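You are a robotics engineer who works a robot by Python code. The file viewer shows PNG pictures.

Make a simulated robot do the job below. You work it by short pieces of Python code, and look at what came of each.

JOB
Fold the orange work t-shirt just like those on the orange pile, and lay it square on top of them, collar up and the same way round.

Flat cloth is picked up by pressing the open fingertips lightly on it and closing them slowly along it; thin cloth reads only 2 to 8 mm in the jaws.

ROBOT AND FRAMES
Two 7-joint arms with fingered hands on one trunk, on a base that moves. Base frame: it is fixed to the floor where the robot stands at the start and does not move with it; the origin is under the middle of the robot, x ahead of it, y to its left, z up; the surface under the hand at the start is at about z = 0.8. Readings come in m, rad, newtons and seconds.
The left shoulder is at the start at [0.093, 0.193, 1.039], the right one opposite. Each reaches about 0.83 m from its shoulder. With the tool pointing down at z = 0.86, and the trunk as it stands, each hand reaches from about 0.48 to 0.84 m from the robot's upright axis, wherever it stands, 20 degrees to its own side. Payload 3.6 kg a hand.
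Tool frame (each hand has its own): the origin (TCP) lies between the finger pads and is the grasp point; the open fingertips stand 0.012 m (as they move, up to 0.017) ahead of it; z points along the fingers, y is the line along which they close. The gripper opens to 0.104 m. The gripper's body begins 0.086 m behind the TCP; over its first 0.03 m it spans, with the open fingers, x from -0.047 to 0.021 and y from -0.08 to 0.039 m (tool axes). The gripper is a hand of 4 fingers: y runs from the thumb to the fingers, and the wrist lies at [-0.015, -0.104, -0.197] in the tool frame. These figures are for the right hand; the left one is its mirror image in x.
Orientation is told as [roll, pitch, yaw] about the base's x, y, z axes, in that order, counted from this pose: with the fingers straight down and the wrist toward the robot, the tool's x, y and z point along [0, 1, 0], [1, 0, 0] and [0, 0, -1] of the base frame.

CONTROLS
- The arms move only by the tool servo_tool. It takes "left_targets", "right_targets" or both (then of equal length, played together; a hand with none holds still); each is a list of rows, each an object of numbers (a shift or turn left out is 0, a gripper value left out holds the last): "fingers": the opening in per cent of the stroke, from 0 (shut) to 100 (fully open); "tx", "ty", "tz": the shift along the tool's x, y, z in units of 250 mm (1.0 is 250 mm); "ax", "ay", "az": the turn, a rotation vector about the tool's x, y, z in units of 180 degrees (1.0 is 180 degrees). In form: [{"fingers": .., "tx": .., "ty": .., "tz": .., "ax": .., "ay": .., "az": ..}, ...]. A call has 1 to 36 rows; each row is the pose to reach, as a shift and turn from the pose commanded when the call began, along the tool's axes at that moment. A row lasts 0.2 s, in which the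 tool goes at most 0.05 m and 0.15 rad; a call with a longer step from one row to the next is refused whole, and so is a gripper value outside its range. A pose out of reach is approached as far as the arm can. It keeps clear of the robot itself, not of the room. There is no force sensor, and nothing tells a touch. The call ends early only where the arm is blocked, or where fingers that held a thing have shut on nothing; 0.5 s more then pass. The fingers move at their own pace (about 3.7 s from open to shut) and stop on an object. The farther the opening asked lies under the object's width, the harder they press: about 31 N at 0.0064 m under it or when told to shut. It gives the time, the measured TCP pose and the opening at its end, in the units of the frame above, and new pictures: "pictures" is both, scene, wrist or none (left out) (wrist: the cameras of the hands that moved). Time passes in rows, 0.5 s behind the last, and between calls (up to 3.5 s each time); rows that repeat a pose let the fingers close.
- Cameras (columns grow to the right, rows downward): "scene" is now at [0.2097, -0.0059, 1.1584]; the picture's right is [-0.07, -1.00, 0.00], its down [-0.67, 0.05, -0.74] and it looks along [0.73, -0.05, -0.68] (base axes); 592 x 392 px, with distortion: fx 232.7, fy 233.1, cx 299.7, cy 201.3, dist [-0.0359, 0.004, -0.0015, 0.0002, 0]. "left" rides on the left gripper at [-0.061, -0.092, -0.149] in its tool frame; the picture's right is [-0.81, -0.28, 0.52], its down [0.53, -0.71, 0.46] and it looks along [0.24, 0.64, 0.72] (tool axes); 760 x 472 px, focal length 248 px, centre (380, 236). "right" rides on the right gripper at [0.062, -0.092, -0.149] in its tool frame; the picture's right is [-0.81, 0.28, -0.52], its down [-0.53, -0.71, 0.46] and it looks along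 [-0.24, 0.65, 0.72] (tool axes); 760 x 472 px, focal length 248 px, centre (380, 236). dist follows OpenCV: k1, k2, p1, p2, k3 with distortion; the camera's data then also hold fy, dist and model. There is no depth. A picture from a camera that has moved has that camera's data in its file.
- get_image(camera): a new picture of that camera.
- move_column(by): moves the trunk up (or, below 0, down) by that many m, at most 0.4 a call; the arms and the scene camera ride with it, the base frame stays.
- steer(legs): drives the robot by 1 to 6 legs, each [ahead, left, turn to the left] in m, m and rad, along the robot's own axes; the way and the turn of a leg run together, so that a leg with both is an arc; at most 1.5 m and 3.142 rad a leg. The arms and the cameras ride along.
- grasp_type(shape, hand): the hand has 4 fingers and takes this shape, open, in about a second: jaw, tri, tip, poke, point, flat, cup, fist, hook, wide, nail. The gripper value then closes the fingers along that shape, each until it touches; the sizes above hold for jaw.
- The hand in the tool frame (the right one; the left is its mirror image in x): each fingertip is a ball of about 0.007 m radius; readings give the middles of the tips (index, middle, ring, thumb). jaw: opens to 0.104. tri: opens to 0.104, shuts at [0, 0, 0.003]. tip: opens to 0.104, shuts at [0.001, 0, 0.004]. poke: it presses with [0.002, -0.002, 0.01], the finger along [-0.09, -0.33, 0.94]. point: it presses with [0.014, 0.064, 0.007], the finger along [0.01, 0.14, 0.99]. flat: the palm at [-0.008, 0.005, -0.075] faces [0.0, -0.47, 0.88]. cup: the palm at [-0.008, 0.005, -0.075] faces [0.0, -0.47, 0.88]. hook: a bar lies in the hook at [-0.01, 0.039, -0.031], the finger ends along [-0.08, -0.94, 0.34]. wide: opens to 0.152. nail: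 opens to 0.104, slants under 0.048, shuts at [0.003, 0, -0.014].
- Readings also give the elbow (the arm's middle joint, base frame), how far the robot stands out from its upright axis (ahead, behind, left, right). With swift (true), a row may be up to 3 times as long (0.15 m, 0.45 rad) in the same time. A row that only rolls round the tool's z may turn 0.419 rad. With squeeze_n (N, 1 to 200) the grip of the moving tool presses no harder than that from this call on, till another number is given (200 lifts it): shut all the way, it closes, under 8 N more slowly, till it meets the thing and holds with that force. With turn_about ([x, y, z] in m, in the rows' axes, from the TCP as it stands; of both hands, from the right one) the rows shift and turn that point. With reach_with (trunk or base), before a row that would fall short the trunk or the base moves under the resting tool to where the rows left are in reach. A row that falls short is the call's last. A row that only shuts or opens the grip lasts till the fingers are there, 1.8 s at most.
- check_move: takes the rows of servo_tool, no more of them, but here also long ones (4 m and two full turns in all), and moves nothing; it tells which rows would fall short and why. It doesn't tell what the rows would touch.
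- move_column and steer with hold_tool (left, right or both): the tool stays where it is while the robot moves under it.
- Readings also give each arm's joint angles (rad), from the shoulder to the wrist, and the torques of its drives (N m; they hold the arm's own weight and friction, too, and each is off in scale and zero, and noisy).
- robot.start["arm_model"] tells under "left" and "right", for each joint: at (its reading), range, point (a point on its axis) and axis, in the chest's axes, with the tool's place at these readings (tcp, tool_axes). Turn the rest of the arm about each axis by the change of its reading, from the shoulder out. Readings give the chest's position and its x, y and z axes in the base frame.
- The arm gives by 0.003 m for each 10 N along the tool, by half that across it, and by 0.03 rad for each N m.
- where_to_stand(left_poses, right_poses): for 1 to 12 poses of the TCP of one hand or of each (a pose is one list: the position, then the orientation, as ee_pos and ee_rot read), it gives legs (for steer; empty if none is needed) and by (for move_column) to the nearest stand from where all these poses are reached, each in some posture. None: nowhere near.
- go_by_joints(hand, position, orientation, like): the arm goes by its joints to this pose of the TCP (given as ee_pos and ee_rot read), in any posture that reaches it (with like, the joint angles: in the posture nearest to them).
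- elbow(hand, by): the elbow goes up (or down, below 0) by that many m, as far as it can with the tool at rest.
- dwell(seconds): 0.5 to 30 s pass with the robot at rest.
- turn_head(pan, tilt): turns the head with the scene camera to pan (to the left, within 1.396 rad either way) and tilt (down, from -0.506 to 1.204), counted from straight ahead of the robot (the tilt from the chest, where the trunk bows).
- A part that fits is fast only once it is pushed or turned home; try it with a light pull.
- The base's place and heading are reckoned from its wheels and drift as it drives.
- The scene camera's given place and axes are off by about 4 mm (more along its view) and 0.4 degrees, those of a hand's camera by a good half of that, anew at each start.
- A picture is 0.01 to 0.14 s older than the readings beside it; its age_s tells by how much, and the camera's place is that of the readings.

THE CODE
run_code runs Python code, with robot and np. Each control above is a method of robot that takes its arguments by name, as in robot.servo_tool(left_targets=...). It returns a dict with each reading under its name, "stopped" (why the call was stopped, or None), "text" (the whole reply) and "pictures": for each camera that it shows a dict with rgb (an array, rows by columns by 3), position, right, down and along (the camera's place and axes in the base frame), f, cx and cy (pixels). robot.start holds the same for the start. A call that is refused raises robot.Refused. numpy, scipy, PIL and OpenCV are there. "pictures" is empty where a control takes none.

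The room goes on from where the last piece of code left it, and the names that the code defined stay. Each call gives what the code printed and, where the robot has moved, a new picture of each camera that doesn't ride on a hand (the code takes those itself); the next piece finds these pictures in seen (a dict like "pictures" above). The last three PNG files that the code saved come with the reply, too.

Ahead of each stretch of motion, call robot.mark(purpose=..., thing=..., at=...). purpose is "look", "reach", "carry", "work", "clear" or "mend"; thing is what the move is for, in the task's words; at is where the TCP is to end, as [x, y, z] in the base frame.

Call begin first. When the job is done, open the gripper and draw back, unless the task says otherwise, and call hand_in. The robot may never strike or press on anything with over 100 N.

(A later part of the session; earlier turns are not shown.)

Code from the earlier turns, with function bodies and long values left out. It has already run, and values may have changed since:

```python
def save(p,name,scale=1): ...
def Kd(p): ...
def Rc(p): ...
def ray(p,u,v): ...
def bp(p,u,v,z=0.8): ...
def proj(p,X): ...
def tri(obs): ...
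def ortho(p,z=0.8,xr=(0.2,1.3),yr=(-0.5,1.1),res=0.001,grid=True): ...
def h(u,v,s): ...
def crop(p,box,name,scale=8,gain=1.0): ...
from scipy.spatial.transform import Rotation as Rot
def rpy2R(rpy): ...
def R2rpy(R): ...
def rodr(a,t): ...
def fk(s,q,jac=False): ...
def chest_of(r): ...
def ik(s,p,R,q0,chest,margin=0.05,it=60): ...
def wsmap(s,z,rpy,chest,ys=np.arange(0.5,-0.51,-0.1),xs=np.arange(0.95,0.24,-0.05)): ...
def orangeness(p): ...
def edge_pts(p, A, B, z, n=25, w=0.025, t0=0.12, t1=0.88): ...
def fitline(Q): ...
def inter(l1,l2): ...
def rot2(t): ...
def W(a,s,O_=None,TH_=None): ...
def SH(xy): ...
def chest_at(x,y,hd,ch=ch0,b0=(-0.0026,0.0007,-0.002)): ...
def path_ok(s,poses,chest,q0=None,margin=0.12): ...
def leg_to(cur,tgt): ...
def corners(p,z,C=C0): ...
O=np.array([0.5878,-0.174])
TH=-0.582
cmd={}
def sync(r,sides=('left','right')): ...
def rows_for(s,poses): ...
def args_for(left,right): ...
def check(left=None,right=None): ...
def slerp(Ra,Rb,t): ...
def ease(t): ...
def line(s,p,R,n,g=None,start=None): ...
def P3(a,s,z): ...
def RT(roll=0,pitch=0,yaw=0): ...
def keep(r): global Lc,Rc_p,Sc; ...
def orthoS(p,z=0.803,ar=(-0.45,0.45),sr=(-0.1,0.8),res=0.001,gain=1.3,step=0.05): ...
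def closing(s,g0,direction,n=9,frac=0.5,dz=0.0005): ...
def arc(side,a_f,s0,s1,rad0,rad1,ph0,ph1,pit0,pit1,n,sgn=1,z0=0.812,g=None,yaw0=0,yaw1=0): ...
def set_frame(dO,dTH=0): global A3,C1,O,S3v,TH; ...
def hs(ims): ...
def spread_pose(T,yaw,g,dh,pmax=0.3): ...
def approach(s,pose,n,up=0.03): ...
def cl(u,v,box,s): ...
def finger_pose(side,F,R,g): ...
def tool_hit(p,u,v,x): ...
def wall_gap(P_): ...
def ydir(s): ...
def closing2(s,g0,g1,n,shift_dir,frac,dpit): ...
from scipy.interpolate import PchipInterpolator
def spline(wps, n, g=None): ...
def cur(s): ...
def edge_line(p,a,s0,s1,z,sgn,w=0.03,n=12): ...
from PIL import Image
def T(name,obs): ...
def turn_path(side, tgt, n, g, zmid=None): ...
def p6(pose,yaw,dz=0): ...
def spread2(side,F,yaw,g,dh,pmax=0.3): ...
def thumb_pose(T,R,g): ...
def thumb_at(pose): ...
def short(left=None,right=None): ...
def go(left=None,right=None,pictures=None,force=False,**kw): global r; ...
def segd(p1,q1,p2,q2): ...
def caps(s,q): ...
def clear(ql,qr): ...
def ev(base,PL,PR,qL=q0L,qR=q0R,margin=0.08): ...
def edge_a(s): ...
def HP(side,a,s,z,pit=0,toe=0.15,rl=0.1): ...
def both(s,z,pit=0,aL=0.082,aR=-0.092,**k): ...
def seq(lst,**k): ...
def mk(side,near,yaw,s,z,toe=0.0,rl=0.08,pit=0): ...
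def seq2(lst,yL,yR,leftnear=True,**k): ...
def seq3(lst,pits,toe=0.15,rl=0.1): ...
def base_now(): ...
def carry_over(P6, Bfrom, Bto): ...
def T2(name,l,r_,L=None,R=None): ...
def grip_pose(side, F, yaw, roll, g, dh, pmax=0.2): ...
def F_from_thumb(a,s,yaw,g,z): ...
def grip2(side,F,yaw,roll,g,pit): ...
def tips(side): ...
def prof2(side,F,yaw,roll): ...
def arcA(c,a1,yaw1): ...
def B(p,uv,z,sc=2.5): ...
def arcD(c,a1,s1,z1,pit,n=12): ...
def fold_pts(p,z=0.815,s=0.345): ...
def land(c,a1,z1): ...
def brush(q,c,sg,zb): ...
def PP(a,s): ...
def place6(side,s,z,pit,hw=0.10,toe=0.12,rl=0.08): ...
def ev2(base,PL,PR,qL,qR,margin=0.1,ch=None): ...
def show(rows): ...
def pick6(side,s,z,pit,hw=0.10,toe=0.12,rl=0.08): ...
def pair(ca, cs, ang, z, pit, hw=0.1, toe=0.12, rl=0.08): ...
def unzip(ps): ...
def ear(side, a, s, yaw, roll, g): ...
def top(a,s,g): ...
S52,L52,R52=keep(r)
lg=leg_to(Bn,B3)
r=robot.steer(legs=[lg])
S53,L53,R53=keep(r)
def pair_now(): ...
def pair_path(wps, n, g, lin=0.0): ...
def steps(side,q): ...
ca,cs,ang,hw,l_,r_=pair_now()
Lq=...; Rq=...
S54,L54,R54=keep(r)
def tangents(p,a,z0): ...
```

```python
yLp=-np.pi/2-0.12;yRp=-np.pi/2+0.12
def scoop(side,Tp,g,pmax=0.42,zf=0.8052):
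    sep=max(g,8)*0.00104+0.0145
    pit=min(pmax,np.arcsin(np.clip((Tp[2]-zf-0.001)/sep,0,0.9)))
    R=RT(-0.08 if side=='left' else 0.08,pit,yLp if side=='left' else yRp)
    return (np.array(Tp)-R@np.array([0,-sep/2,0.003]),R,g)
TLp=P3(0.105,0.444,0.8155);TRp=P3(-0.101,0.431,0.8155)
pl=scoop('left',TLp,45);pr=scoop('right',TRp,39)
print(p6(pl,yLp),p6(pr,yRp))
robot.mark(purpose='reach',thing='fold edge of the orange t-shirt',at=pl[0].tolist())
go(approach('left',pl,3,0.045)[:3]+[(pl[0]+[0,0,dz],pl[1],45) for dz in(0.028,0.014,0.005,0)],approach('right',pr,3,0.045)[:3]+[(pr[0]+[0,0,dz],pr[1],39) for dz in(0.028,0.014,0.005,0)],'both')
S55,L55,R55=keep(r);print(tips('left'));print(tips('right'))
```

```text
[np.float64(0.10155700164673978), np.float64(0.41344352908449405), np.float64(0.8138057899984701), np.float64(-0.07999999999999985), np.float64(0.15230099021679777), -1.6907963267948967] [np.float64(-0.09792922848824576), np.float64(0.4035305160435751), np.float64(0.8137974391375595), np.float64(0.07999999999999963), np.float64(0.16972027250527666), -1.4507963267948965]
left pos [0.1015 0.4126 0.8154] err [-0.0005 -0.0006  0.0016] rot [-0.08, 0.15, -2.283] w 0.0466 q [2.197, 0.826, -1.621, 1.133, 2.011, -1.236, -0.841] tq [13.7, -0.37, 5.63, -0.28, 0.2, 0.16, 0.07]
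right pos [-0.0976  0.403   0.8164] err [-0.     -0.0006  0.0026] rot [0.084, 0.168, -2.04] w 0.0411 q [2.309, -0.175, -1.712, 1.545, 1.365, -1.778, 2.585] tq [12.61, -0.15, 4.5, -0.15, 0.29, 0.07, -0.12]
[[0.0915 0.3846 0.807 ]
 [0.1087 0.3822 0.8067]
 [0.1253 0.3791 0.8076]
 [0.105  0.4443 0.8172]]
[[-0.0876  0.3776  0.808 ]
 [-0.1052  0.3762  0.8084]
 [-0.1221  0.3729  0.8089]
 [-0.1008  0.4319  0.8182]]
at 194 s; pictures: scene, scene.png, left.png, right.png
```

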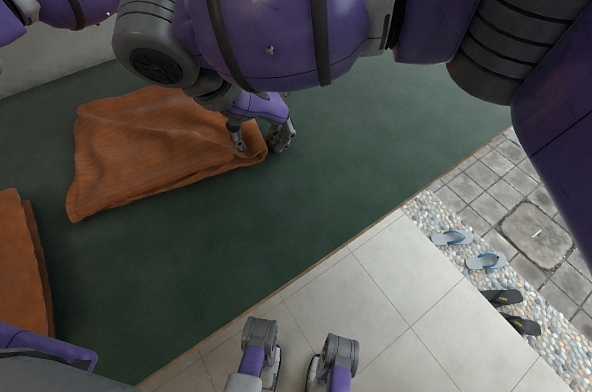

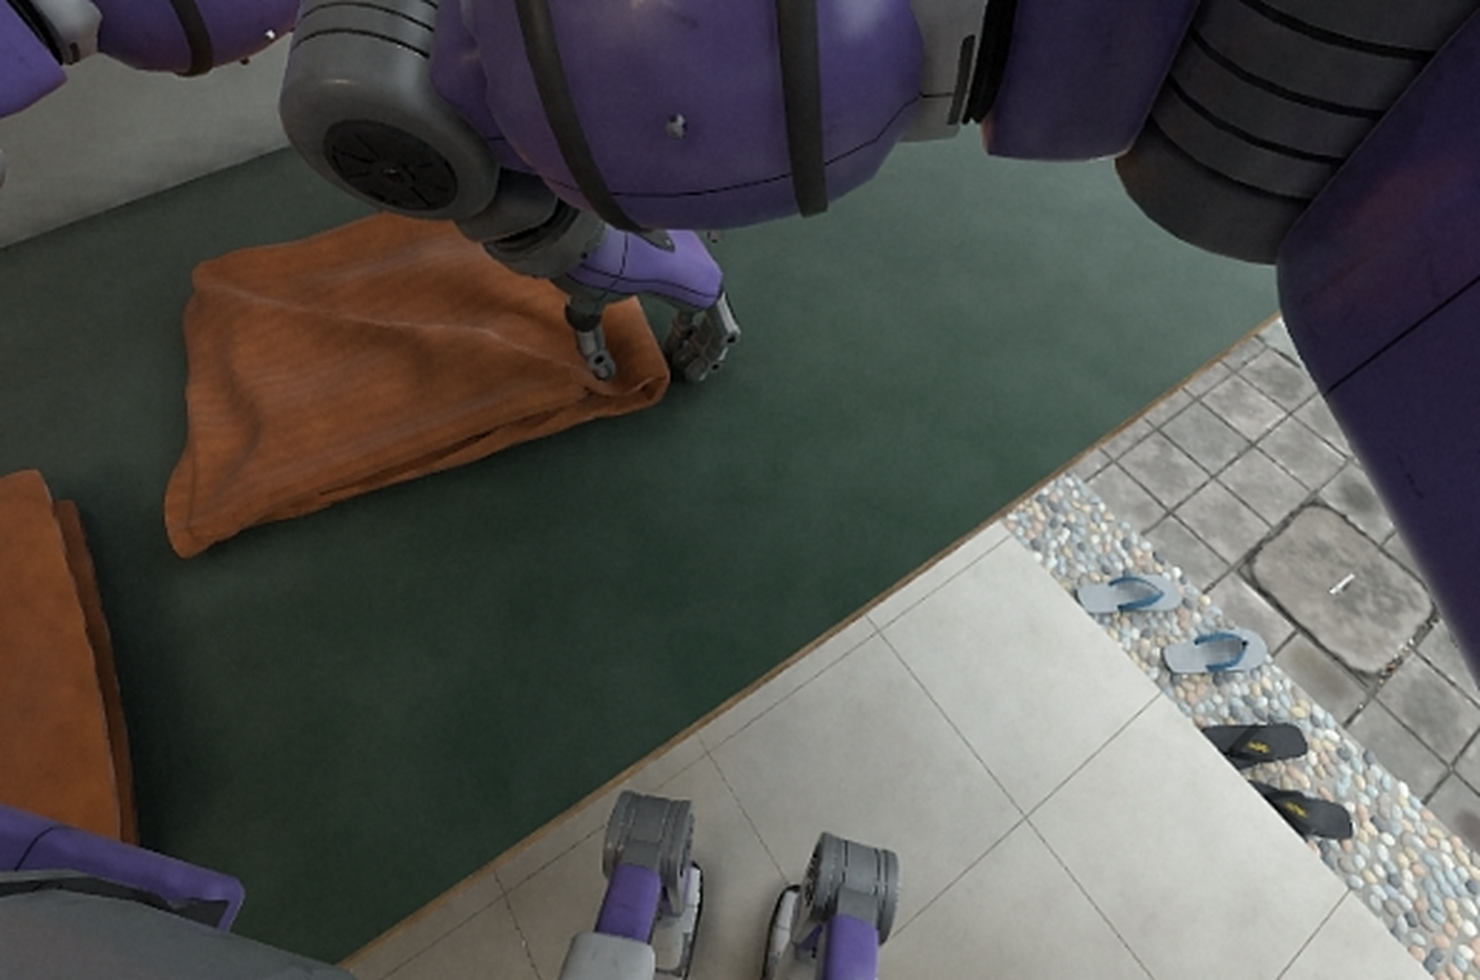

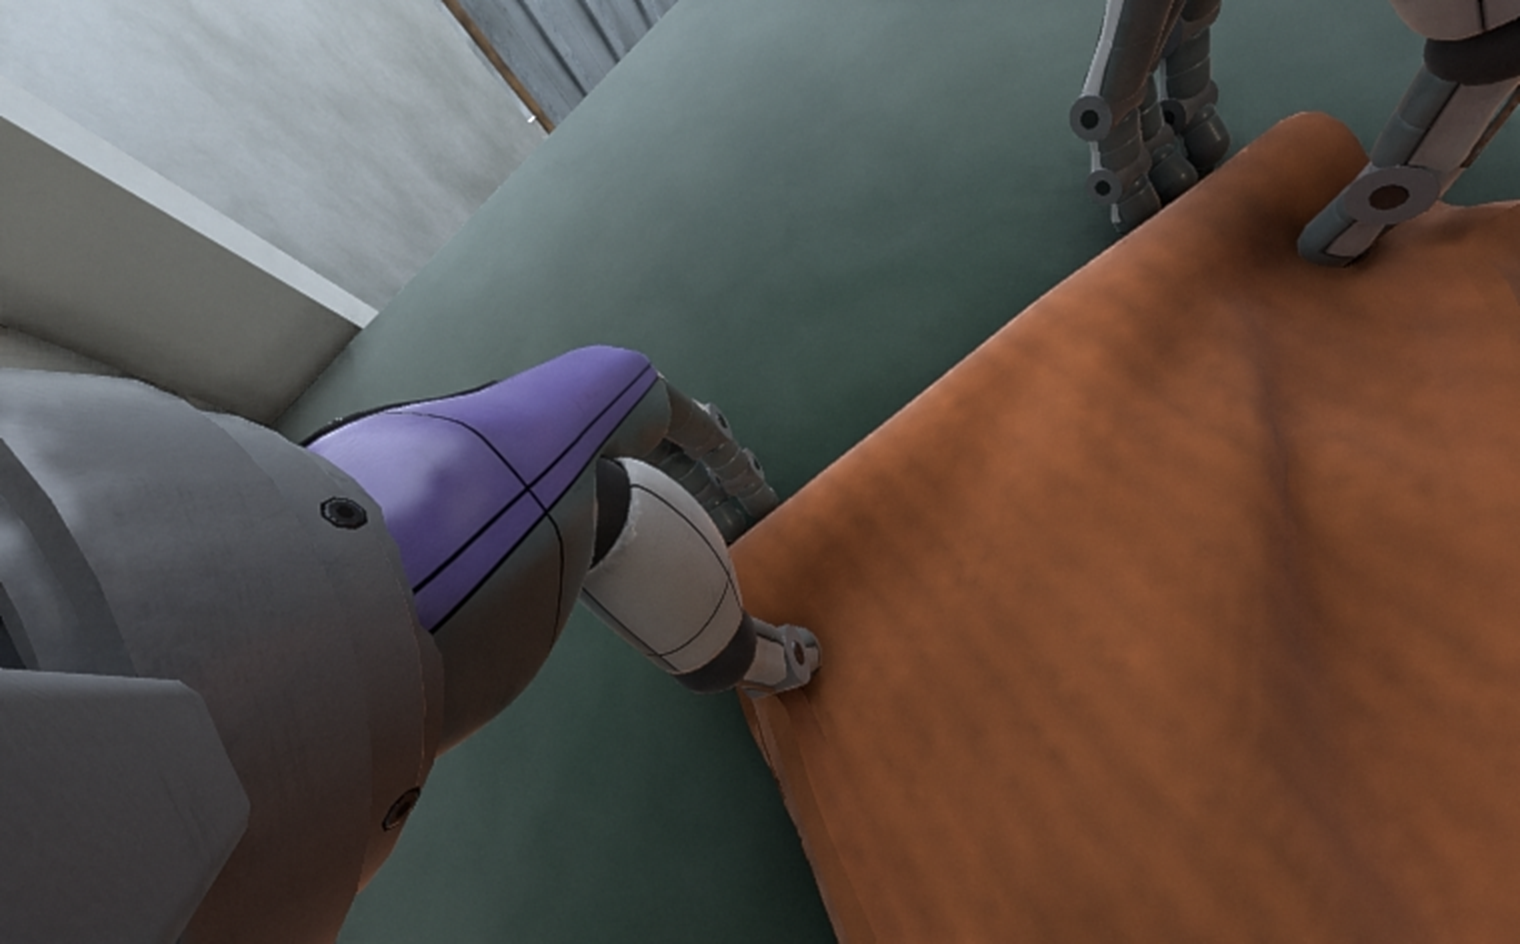

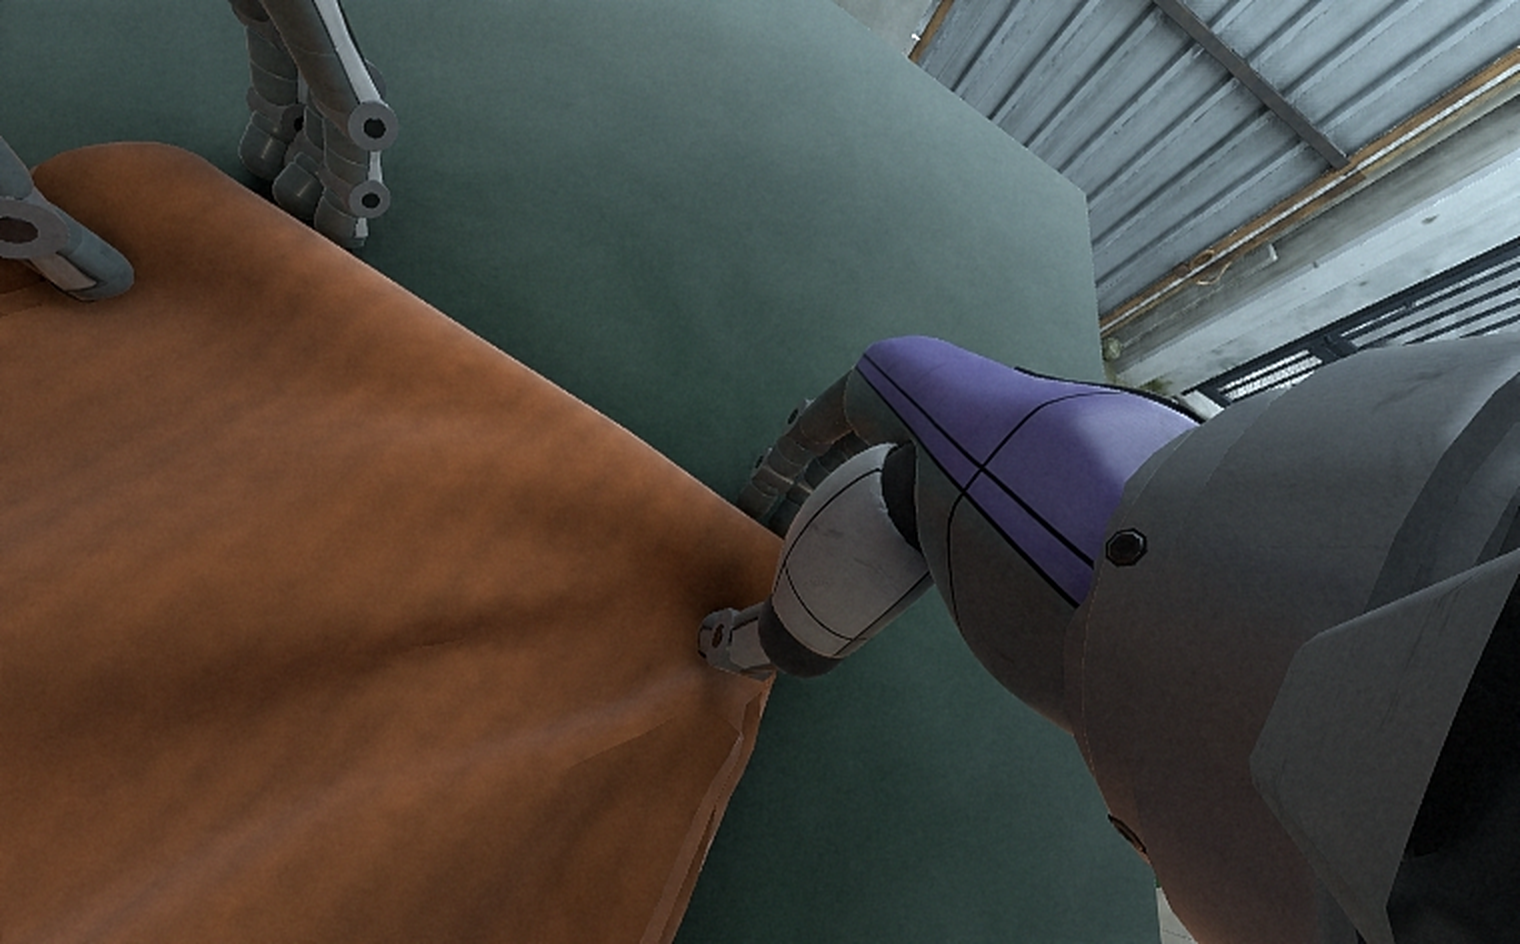

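```python
import inspect
print(cur('left'),cur('right'),O,TH,TLp,TRp)
print({k:v for k,v in r.items() if k not in('pictures','text')})
S,L,R_=keep({'pictures':{}})
```

```text
[np.float64(0.10155700164673978), np.float64(0.41344352908449405), np.float64(0.8138057899984701), np.float64(-0.07999999999999985), np.float64(0.15230099021679777), np.float64(-1.6907963267948967)] [np.float64(-0.09792922848824576), np.float64(0.4035305160435751), np.float64(0.8137974391375595), np.float64(0.07999999999999963), np.float64(0.16972027250527666), np.float64(-1.4507963267948965)] [ 0.587  -0.1943] -0.588 [0.9206 0.1169 0.8155] [0.742  0.2204 0.8155]
{'stopped': None, 'time': 193.7, 'left_ee_pos': [0.9003, 0.0928, 0.8154], 'left_ee_rot': [-0.08, 0.15, -2.283], 'left_grip_width': 0.0466, 'left_shape': 'jaw', 'left_fingertips': [[-0.0061, 0.03, 0.0045], [0.0113, 0.0303, 0.0033], [0.028, 0.0312, 0.0009], [-0.0002, -0.0318, 0.003]], 'left_joint angles': [2.197, 0.826, -1.621, 1.133, 2.011, -1.236, -0.841], 'left_joint torques': [13.7, -0.37, 5.63, -0.28, 0.2, 0.16, 0.07], 'left_elbow': [0.92, 0.413, 1.037], 'right_ee_pos': [0.7293, 0.1952, 0.8164], 'right_ee_rot': [0.084, 0.168, -2.04], 'right_grip_width': 0.0411, 'right_shape': 'jaw', 'right_fingertips': [[0.0066, 0.0274, 0.0044], [-0.011, 0.0267, 0.0027], [-0.028, 0.0279, 0.0005], [0.0, -0.029, 0.0031]], 'right_joint angles': [2.309, -0.175, -1.712, 1.545, 1.365, -1.778, 2.585], 'right_joint torques': [12.61, -0.15, 4.5, -0.15, 0.29, 0.07, -0.12], 'right_elbow': [0.472, 0.156, 1.068], "left joints allow a turn about the tool's z of": [0.524, -1.396], "right joints allow a turn about the tool's z of": [0.698, -2.094], 'trunk travel left (down, up)': [-0.266, 0.27], 'robot x, y, heading': [0.427, 0.5609, -1.178], 'stands out': [0.68, 0.29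, 0.47, 0.26], 'chest position': [0.453, 0.4913, 1.05], 'chest axes': [[0.3074, -0.7493, -0.5865], [0.9253, 0.3793, 0.0003], [0.2223, -0.5428, 0.8099]], 'head pan, tilt': [0.199, 1.08]}
at 194 s; pictures: scene.png, left.png, right.png
```

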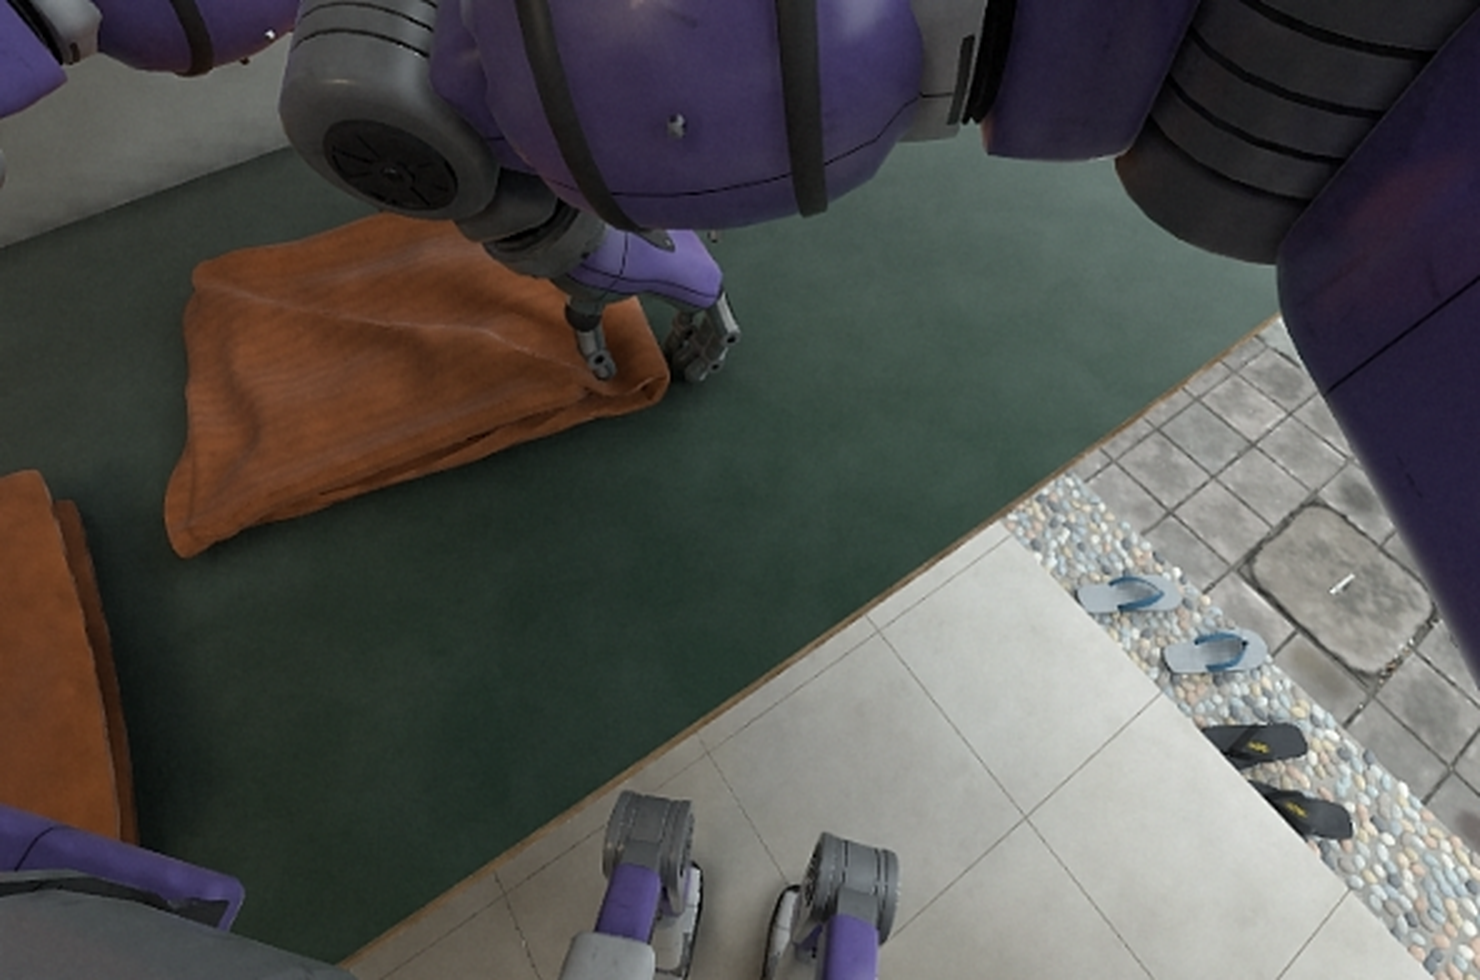

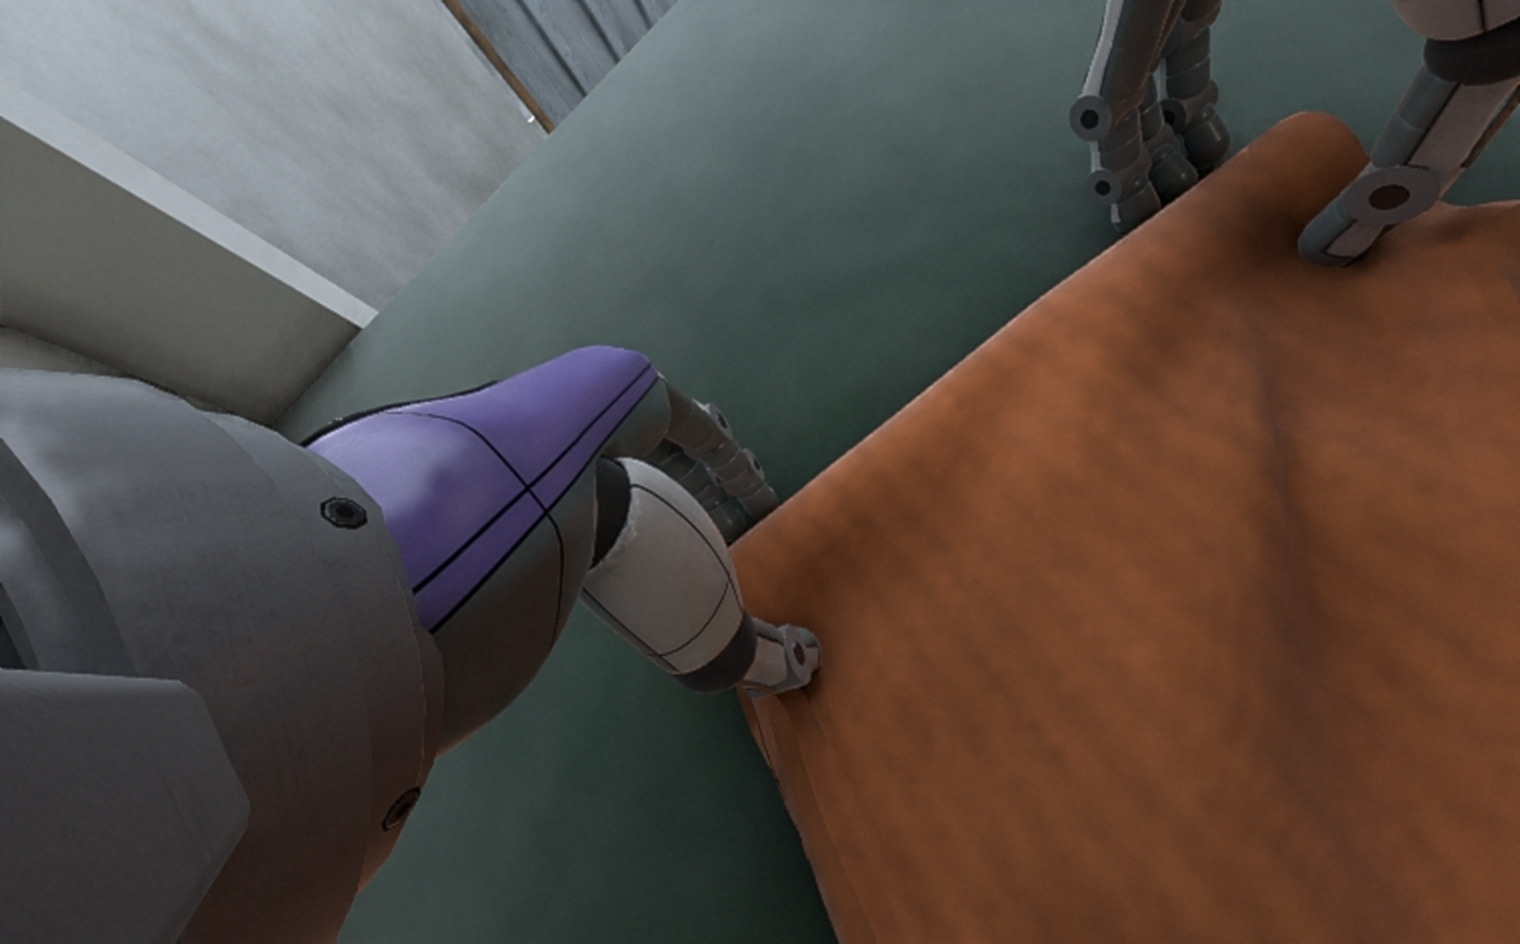

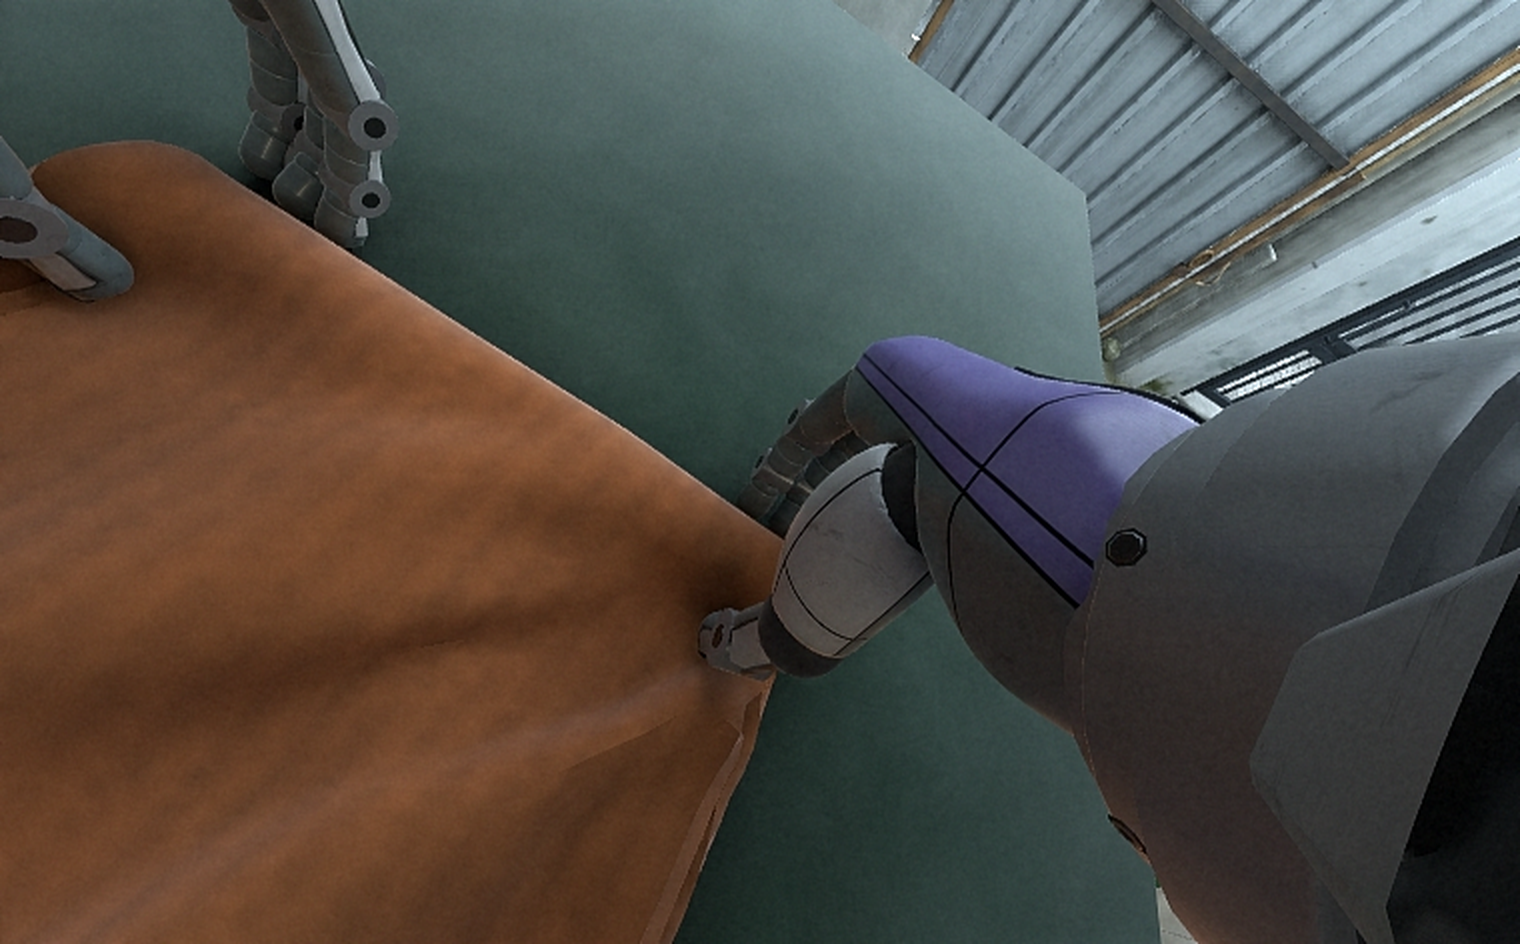

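```python
n=11
gl=np.linspace(45,0,n+1)[1:];gr=np.linspace(39,0,n+1)[1:]
Lq=[scoop('left',TLp,float(g)) for g in gl];Rq=[scoop('right',TRp,float(g)) for g in gr]
Lq+=[Lq[-1]]*2;Rq+=[Rq[-1]]*2
print(steps('left',Lq),steps('right',Rq),short(Lq,Rq))
robot.mark(purpose='reach',thing='orange work t-shirt, pinch at its fold edge',at=[float(x) for x in Rq[-1][0]])
go(Lq,Rq,pictures='both')
S56,L56,R56=keep(r)
print(tips('left'),tips('right'))
```

```text
[0.002 0.068] [0.002 0.049] []
left pos [0.103  0.4312 0.8151] err [-0.0013 -0.0005  0.0015] rot [-0.082, 0.417, -2.283] w 0.0089 q [2.285, 0.719, -1.758, 1.07, 1.902, -1.372, -0.749] tq [15.37, -0.12, 5.5, -1.1, -0.19, 0.17, 0.01]
right pos [-0.1001  0.4184  0.8156] err [-0.0008 -0.0007  0.002 ] rot [0.082, 0.422, -2.04] w 0.0078 q [2.231, -0.066, -1.613, 1.574, 1.417, -1.669, 2.534] tq [13.38, -1.0, 4.92, 0.54, 0.28, -0.03, -0.14]
[[0.0981 0.4214 0.8069]
 [0.1127 0.4201 0.806 ]
 [0.1285 0.4214 0.8085]
 [0.1026 0.4358 0.8166]] [[-0.0915  0.4102  0.807 ]
 [-0.1104  0.4084  0.8076]
 [-0.1256  0.4098  0.81  ]
 [-0.0973  0.4241  0.8171]]
at 197 s; pictures: scene, scene.png, left.png, right.png
```

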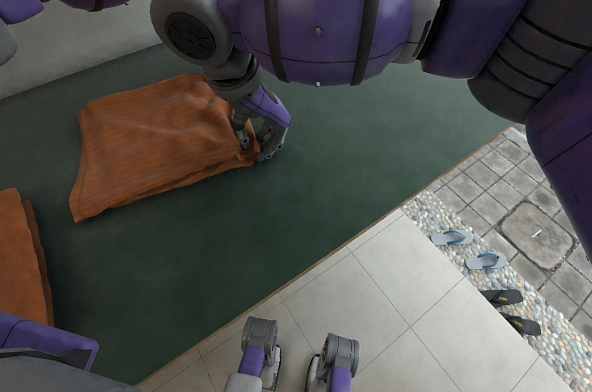

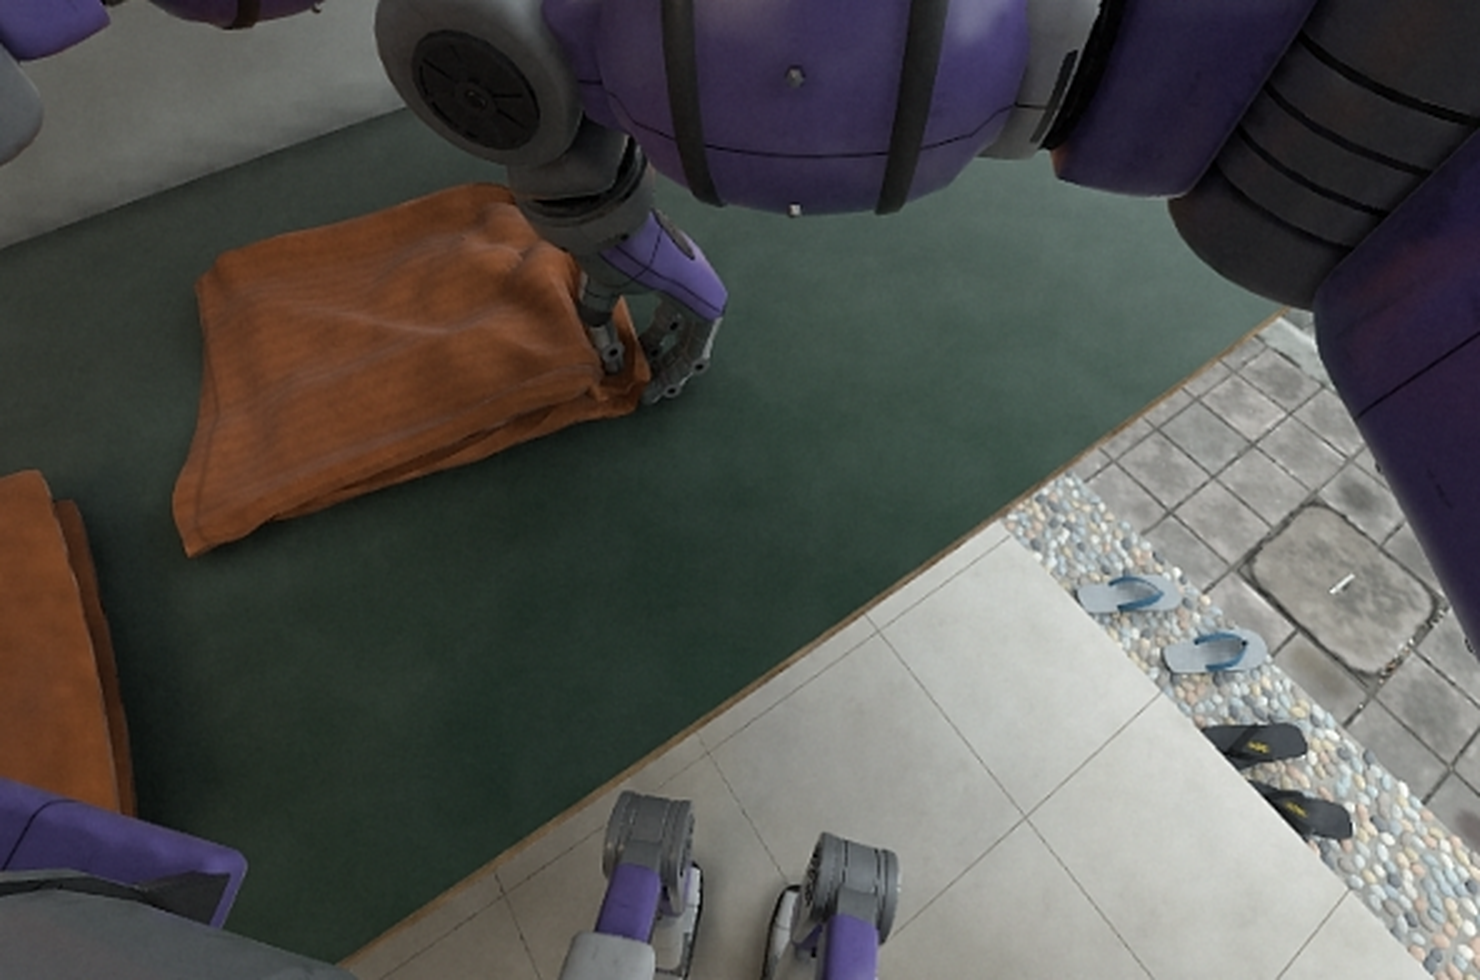

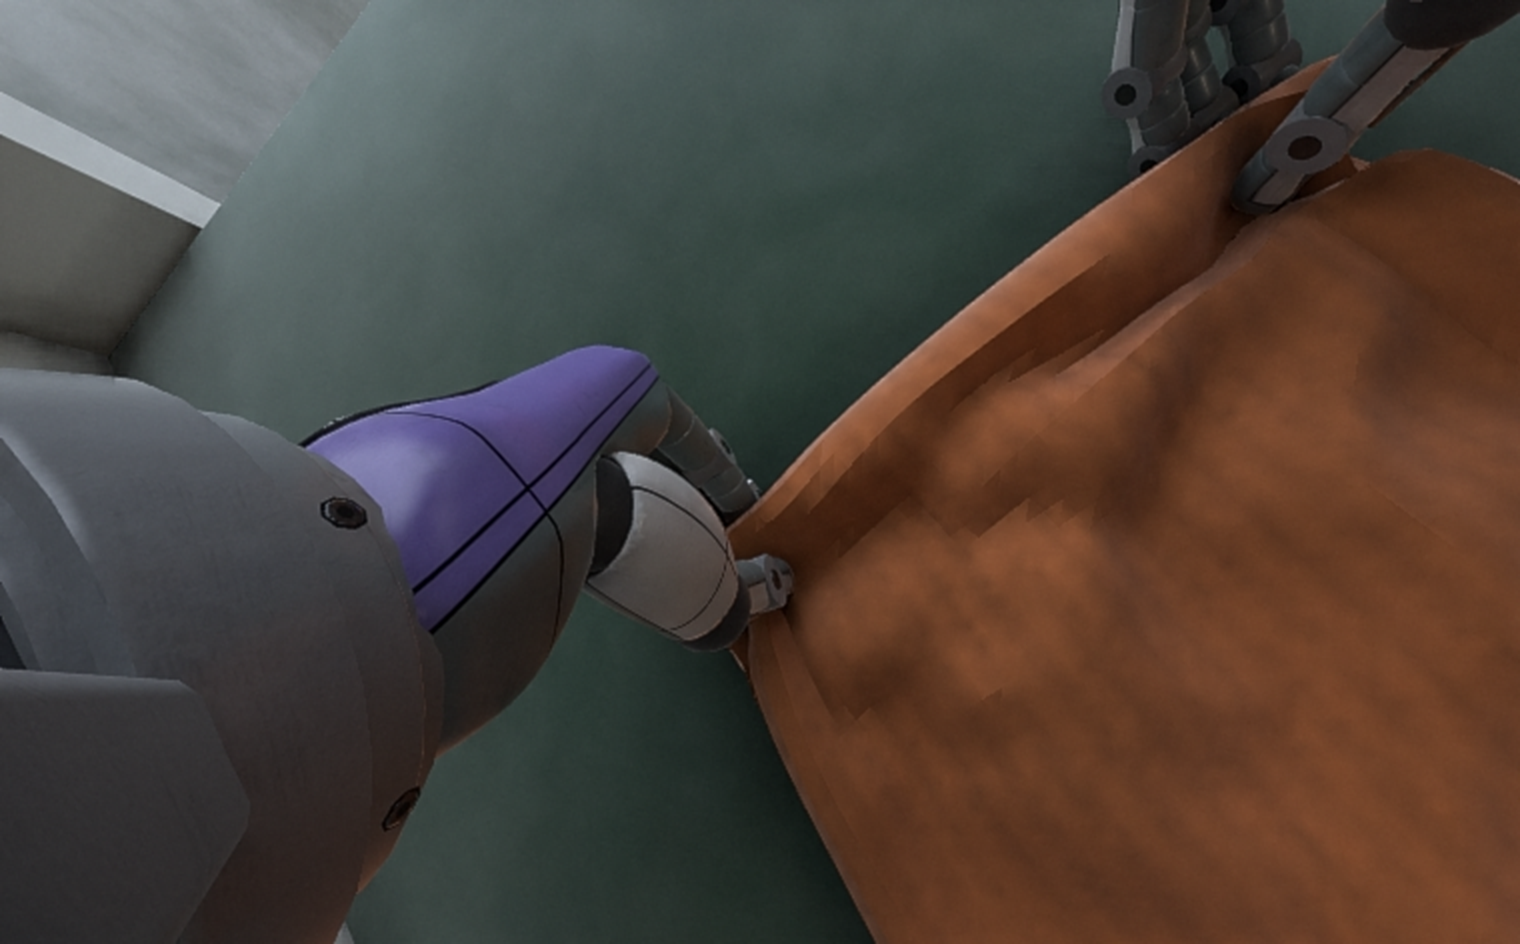

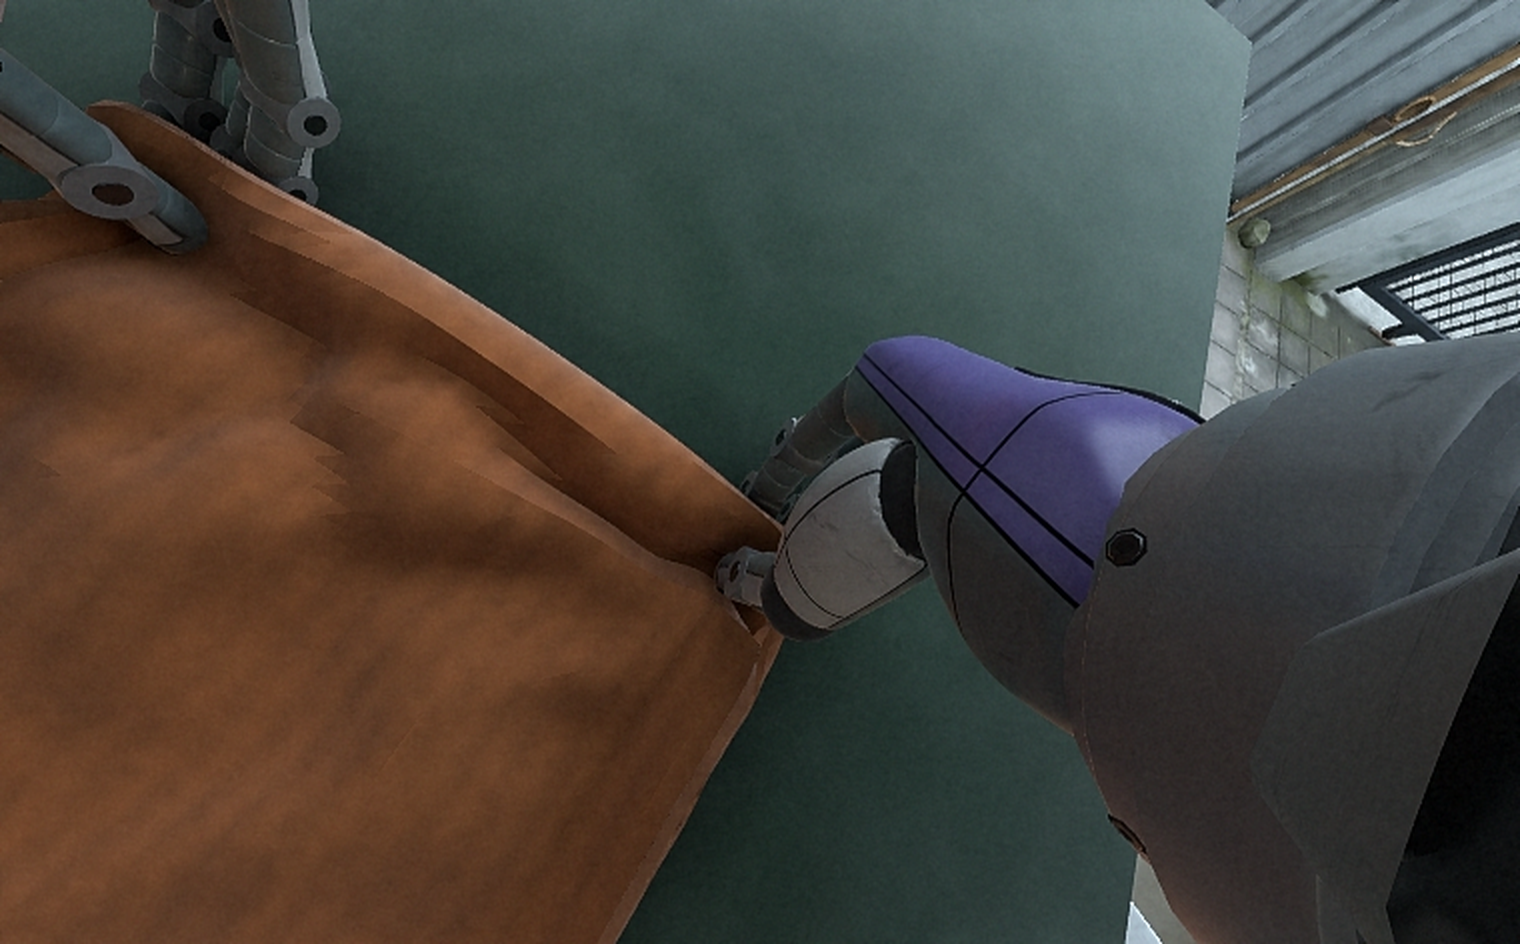

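```python
ca,cs,ang,hw,l0,r0=pair_now();print(ca,cs,ang,hw,l0,r0)
Bn=base_now();print(Bn)
def ahead(d,left=0,B_=None):
    B_=Bn if B_ is None else B_
    return B_[:2]+rot2(B_[2])@np.array([d,left])
def try_lift(wps,n):
    Lq,Rq=pair_path(wps,n,0)
    print(steps('left',Lq),steps('right',Rq),short(Lq,Rq))
    ch=(np.array(r['chest position']),np.array(r['chest axes']).T)
    PL=[[*p,*R2rpy(R)] for p,R,g in Lq];PR=[[*p,*R2rpy(R)] for p,R,g in Rq]
    rows=ev2(None,PL,PR,np.array(r['left_joint angles']),np.array(r['right_joint angles']),ch=ch)
    show(rows[::3]+[rows[-1]])
    return Lq,Rq
toe_l=ang-np.pi/2-l0[5];toe_r=r0[5]-(ang-np.pi/2);print(toe_l,toe_r)
e=ahead(0.60);print(e)
angE=Bn[2]+np.pi/2
wps=[[0,ca,cs,0.0,l0[2],0.42,hw,0.12,0.08],
     [0.15,ca+0.005,cs-0.0,0.0,0.87,0.15,hw,0.12,0.08],
     [0.4,ca+0.02,cs-0.03,0.03,1.0,-0.35,hw,0.12,0.08],
     [0.7,ca+0.01,cs-0.10,0.25,1.13,-0.75,hw,0.12,0.08],
     [1,e[0],e[1],angE,1.20,-0.9,hw,0.12,0.08]]
Lq,Rq=try_lift(wps,30)
```

```text
0.0020000000000000157 0.4259168108947492 0.06373616298821812 0.10205200007325162 [np.float64(0.10384478739214369), np.float64(0.43241681089474926), np.float64(0.8135808038186135), np.float64(-0.08000000000000007), np.float64(0.4197555628568592), np.float64(-1.6907963267948967)] [np.float64(-0.09984478739214366), np.float64(0.41941681089474914), np.float64(0.8135808038186135), np.float64(0.08000000000000007), np.float64(0.4197555628568592), np.float64(-1.4507963267948965)]
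[-0.552   0.5396 -0.59  ]
0.18373616298821815 0.05626383701178206
[-0.0534  0.2058]
[0.023 0.085] [0.023 0.085] ["row 11, 12, 13, 14, 15, 16, 17, 18, 19, 20, 21, 22, 23, 24, 25, 26, 27, 28 (row 11: the arm would meet the robot's body; short by 0.007 m and 0.017 rad; another posture of the arm reaches the last pose; with reach_with the robot looks for a place from which the rows are in reach)"]
0.000 0.000 +0.05 [ 2.29  0.72 -1.74  1.06  1.92 -1.36 -0.76] [ 2.25 -0.11 -1.62  1.56  1.42 -1.69  2.55]
0.000 0.000 +0.05 [ 2.3   0.79 -1.68  1.09  1.98 -1.35 -0.8 ] [ 2.33 -0.18 -1.62  1.52  1.43 -1.79  2.56]
0.000 0.000 +0.05 [ 2.31  0.86 -1.6   1.09  2.09 -1.34 -0.87] [ 2.45 -0.28 -1.63  1.44  1.45 -1.91  2.54]
0.000 0.020 +0.06 [ 2.32  0.89 -1.49  1.02  2.23 -1.34 -0.94] [ 2.7  -0.3  -1.73  1.45  1.55 -1.91  2.47]
0.000 0.035 +0.07 [ 2.33  0.89 -1.39  0.97  2.36 -1.31 -0.96] [ 2.87 -0.3  -1.8   1.45  1.53 -1.91  2.34]
0.000 0.060 +0.07 [ 2.34  0.92 -1.31  1.04  2.44 -1.18 -0.9 ] [ 2.87 -0.3  -1.82  1.37  1.3  -1.91  2.13]
0.000 0.066 +0.07 [ 2.36  0.98 -1.29  1.21  2.43 -0.94 -0.78] [ 2.87 -0.13 -1.75  1.5   1.04 -1.91  1.94]
0.000 0.035 +0.09 [ 2.46  1.04 -1.38  1.45  2.26 -0.64 -0.49] [ 2.87  0.12 -1.66  1.78  0.85 -1.91  1.81]
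0.000 0.000 +0.09 [ 2.82  1.08 -1.77  1.78  1.45 -0.38  0.52] [ 2.86  0.42 -1.6   2.02  0.72 -1.76  1.68]
0.000 0.000 +0.09 [ 2.86  0.99 -1.71  2.    0.79 -0.77  1.26] [ 2.82  0.73 -1.58  2.09  0.66 -1.34  1.5 ]
0.000 0.000 +0.09 [ 2.87  0.89 -1.66  2.06  0.71 -1.04  1.4 ] [ 2.79  0.86 -1.57  2.05  0.7  -1.08  1.37]
at 197 s; pictures: scene
```

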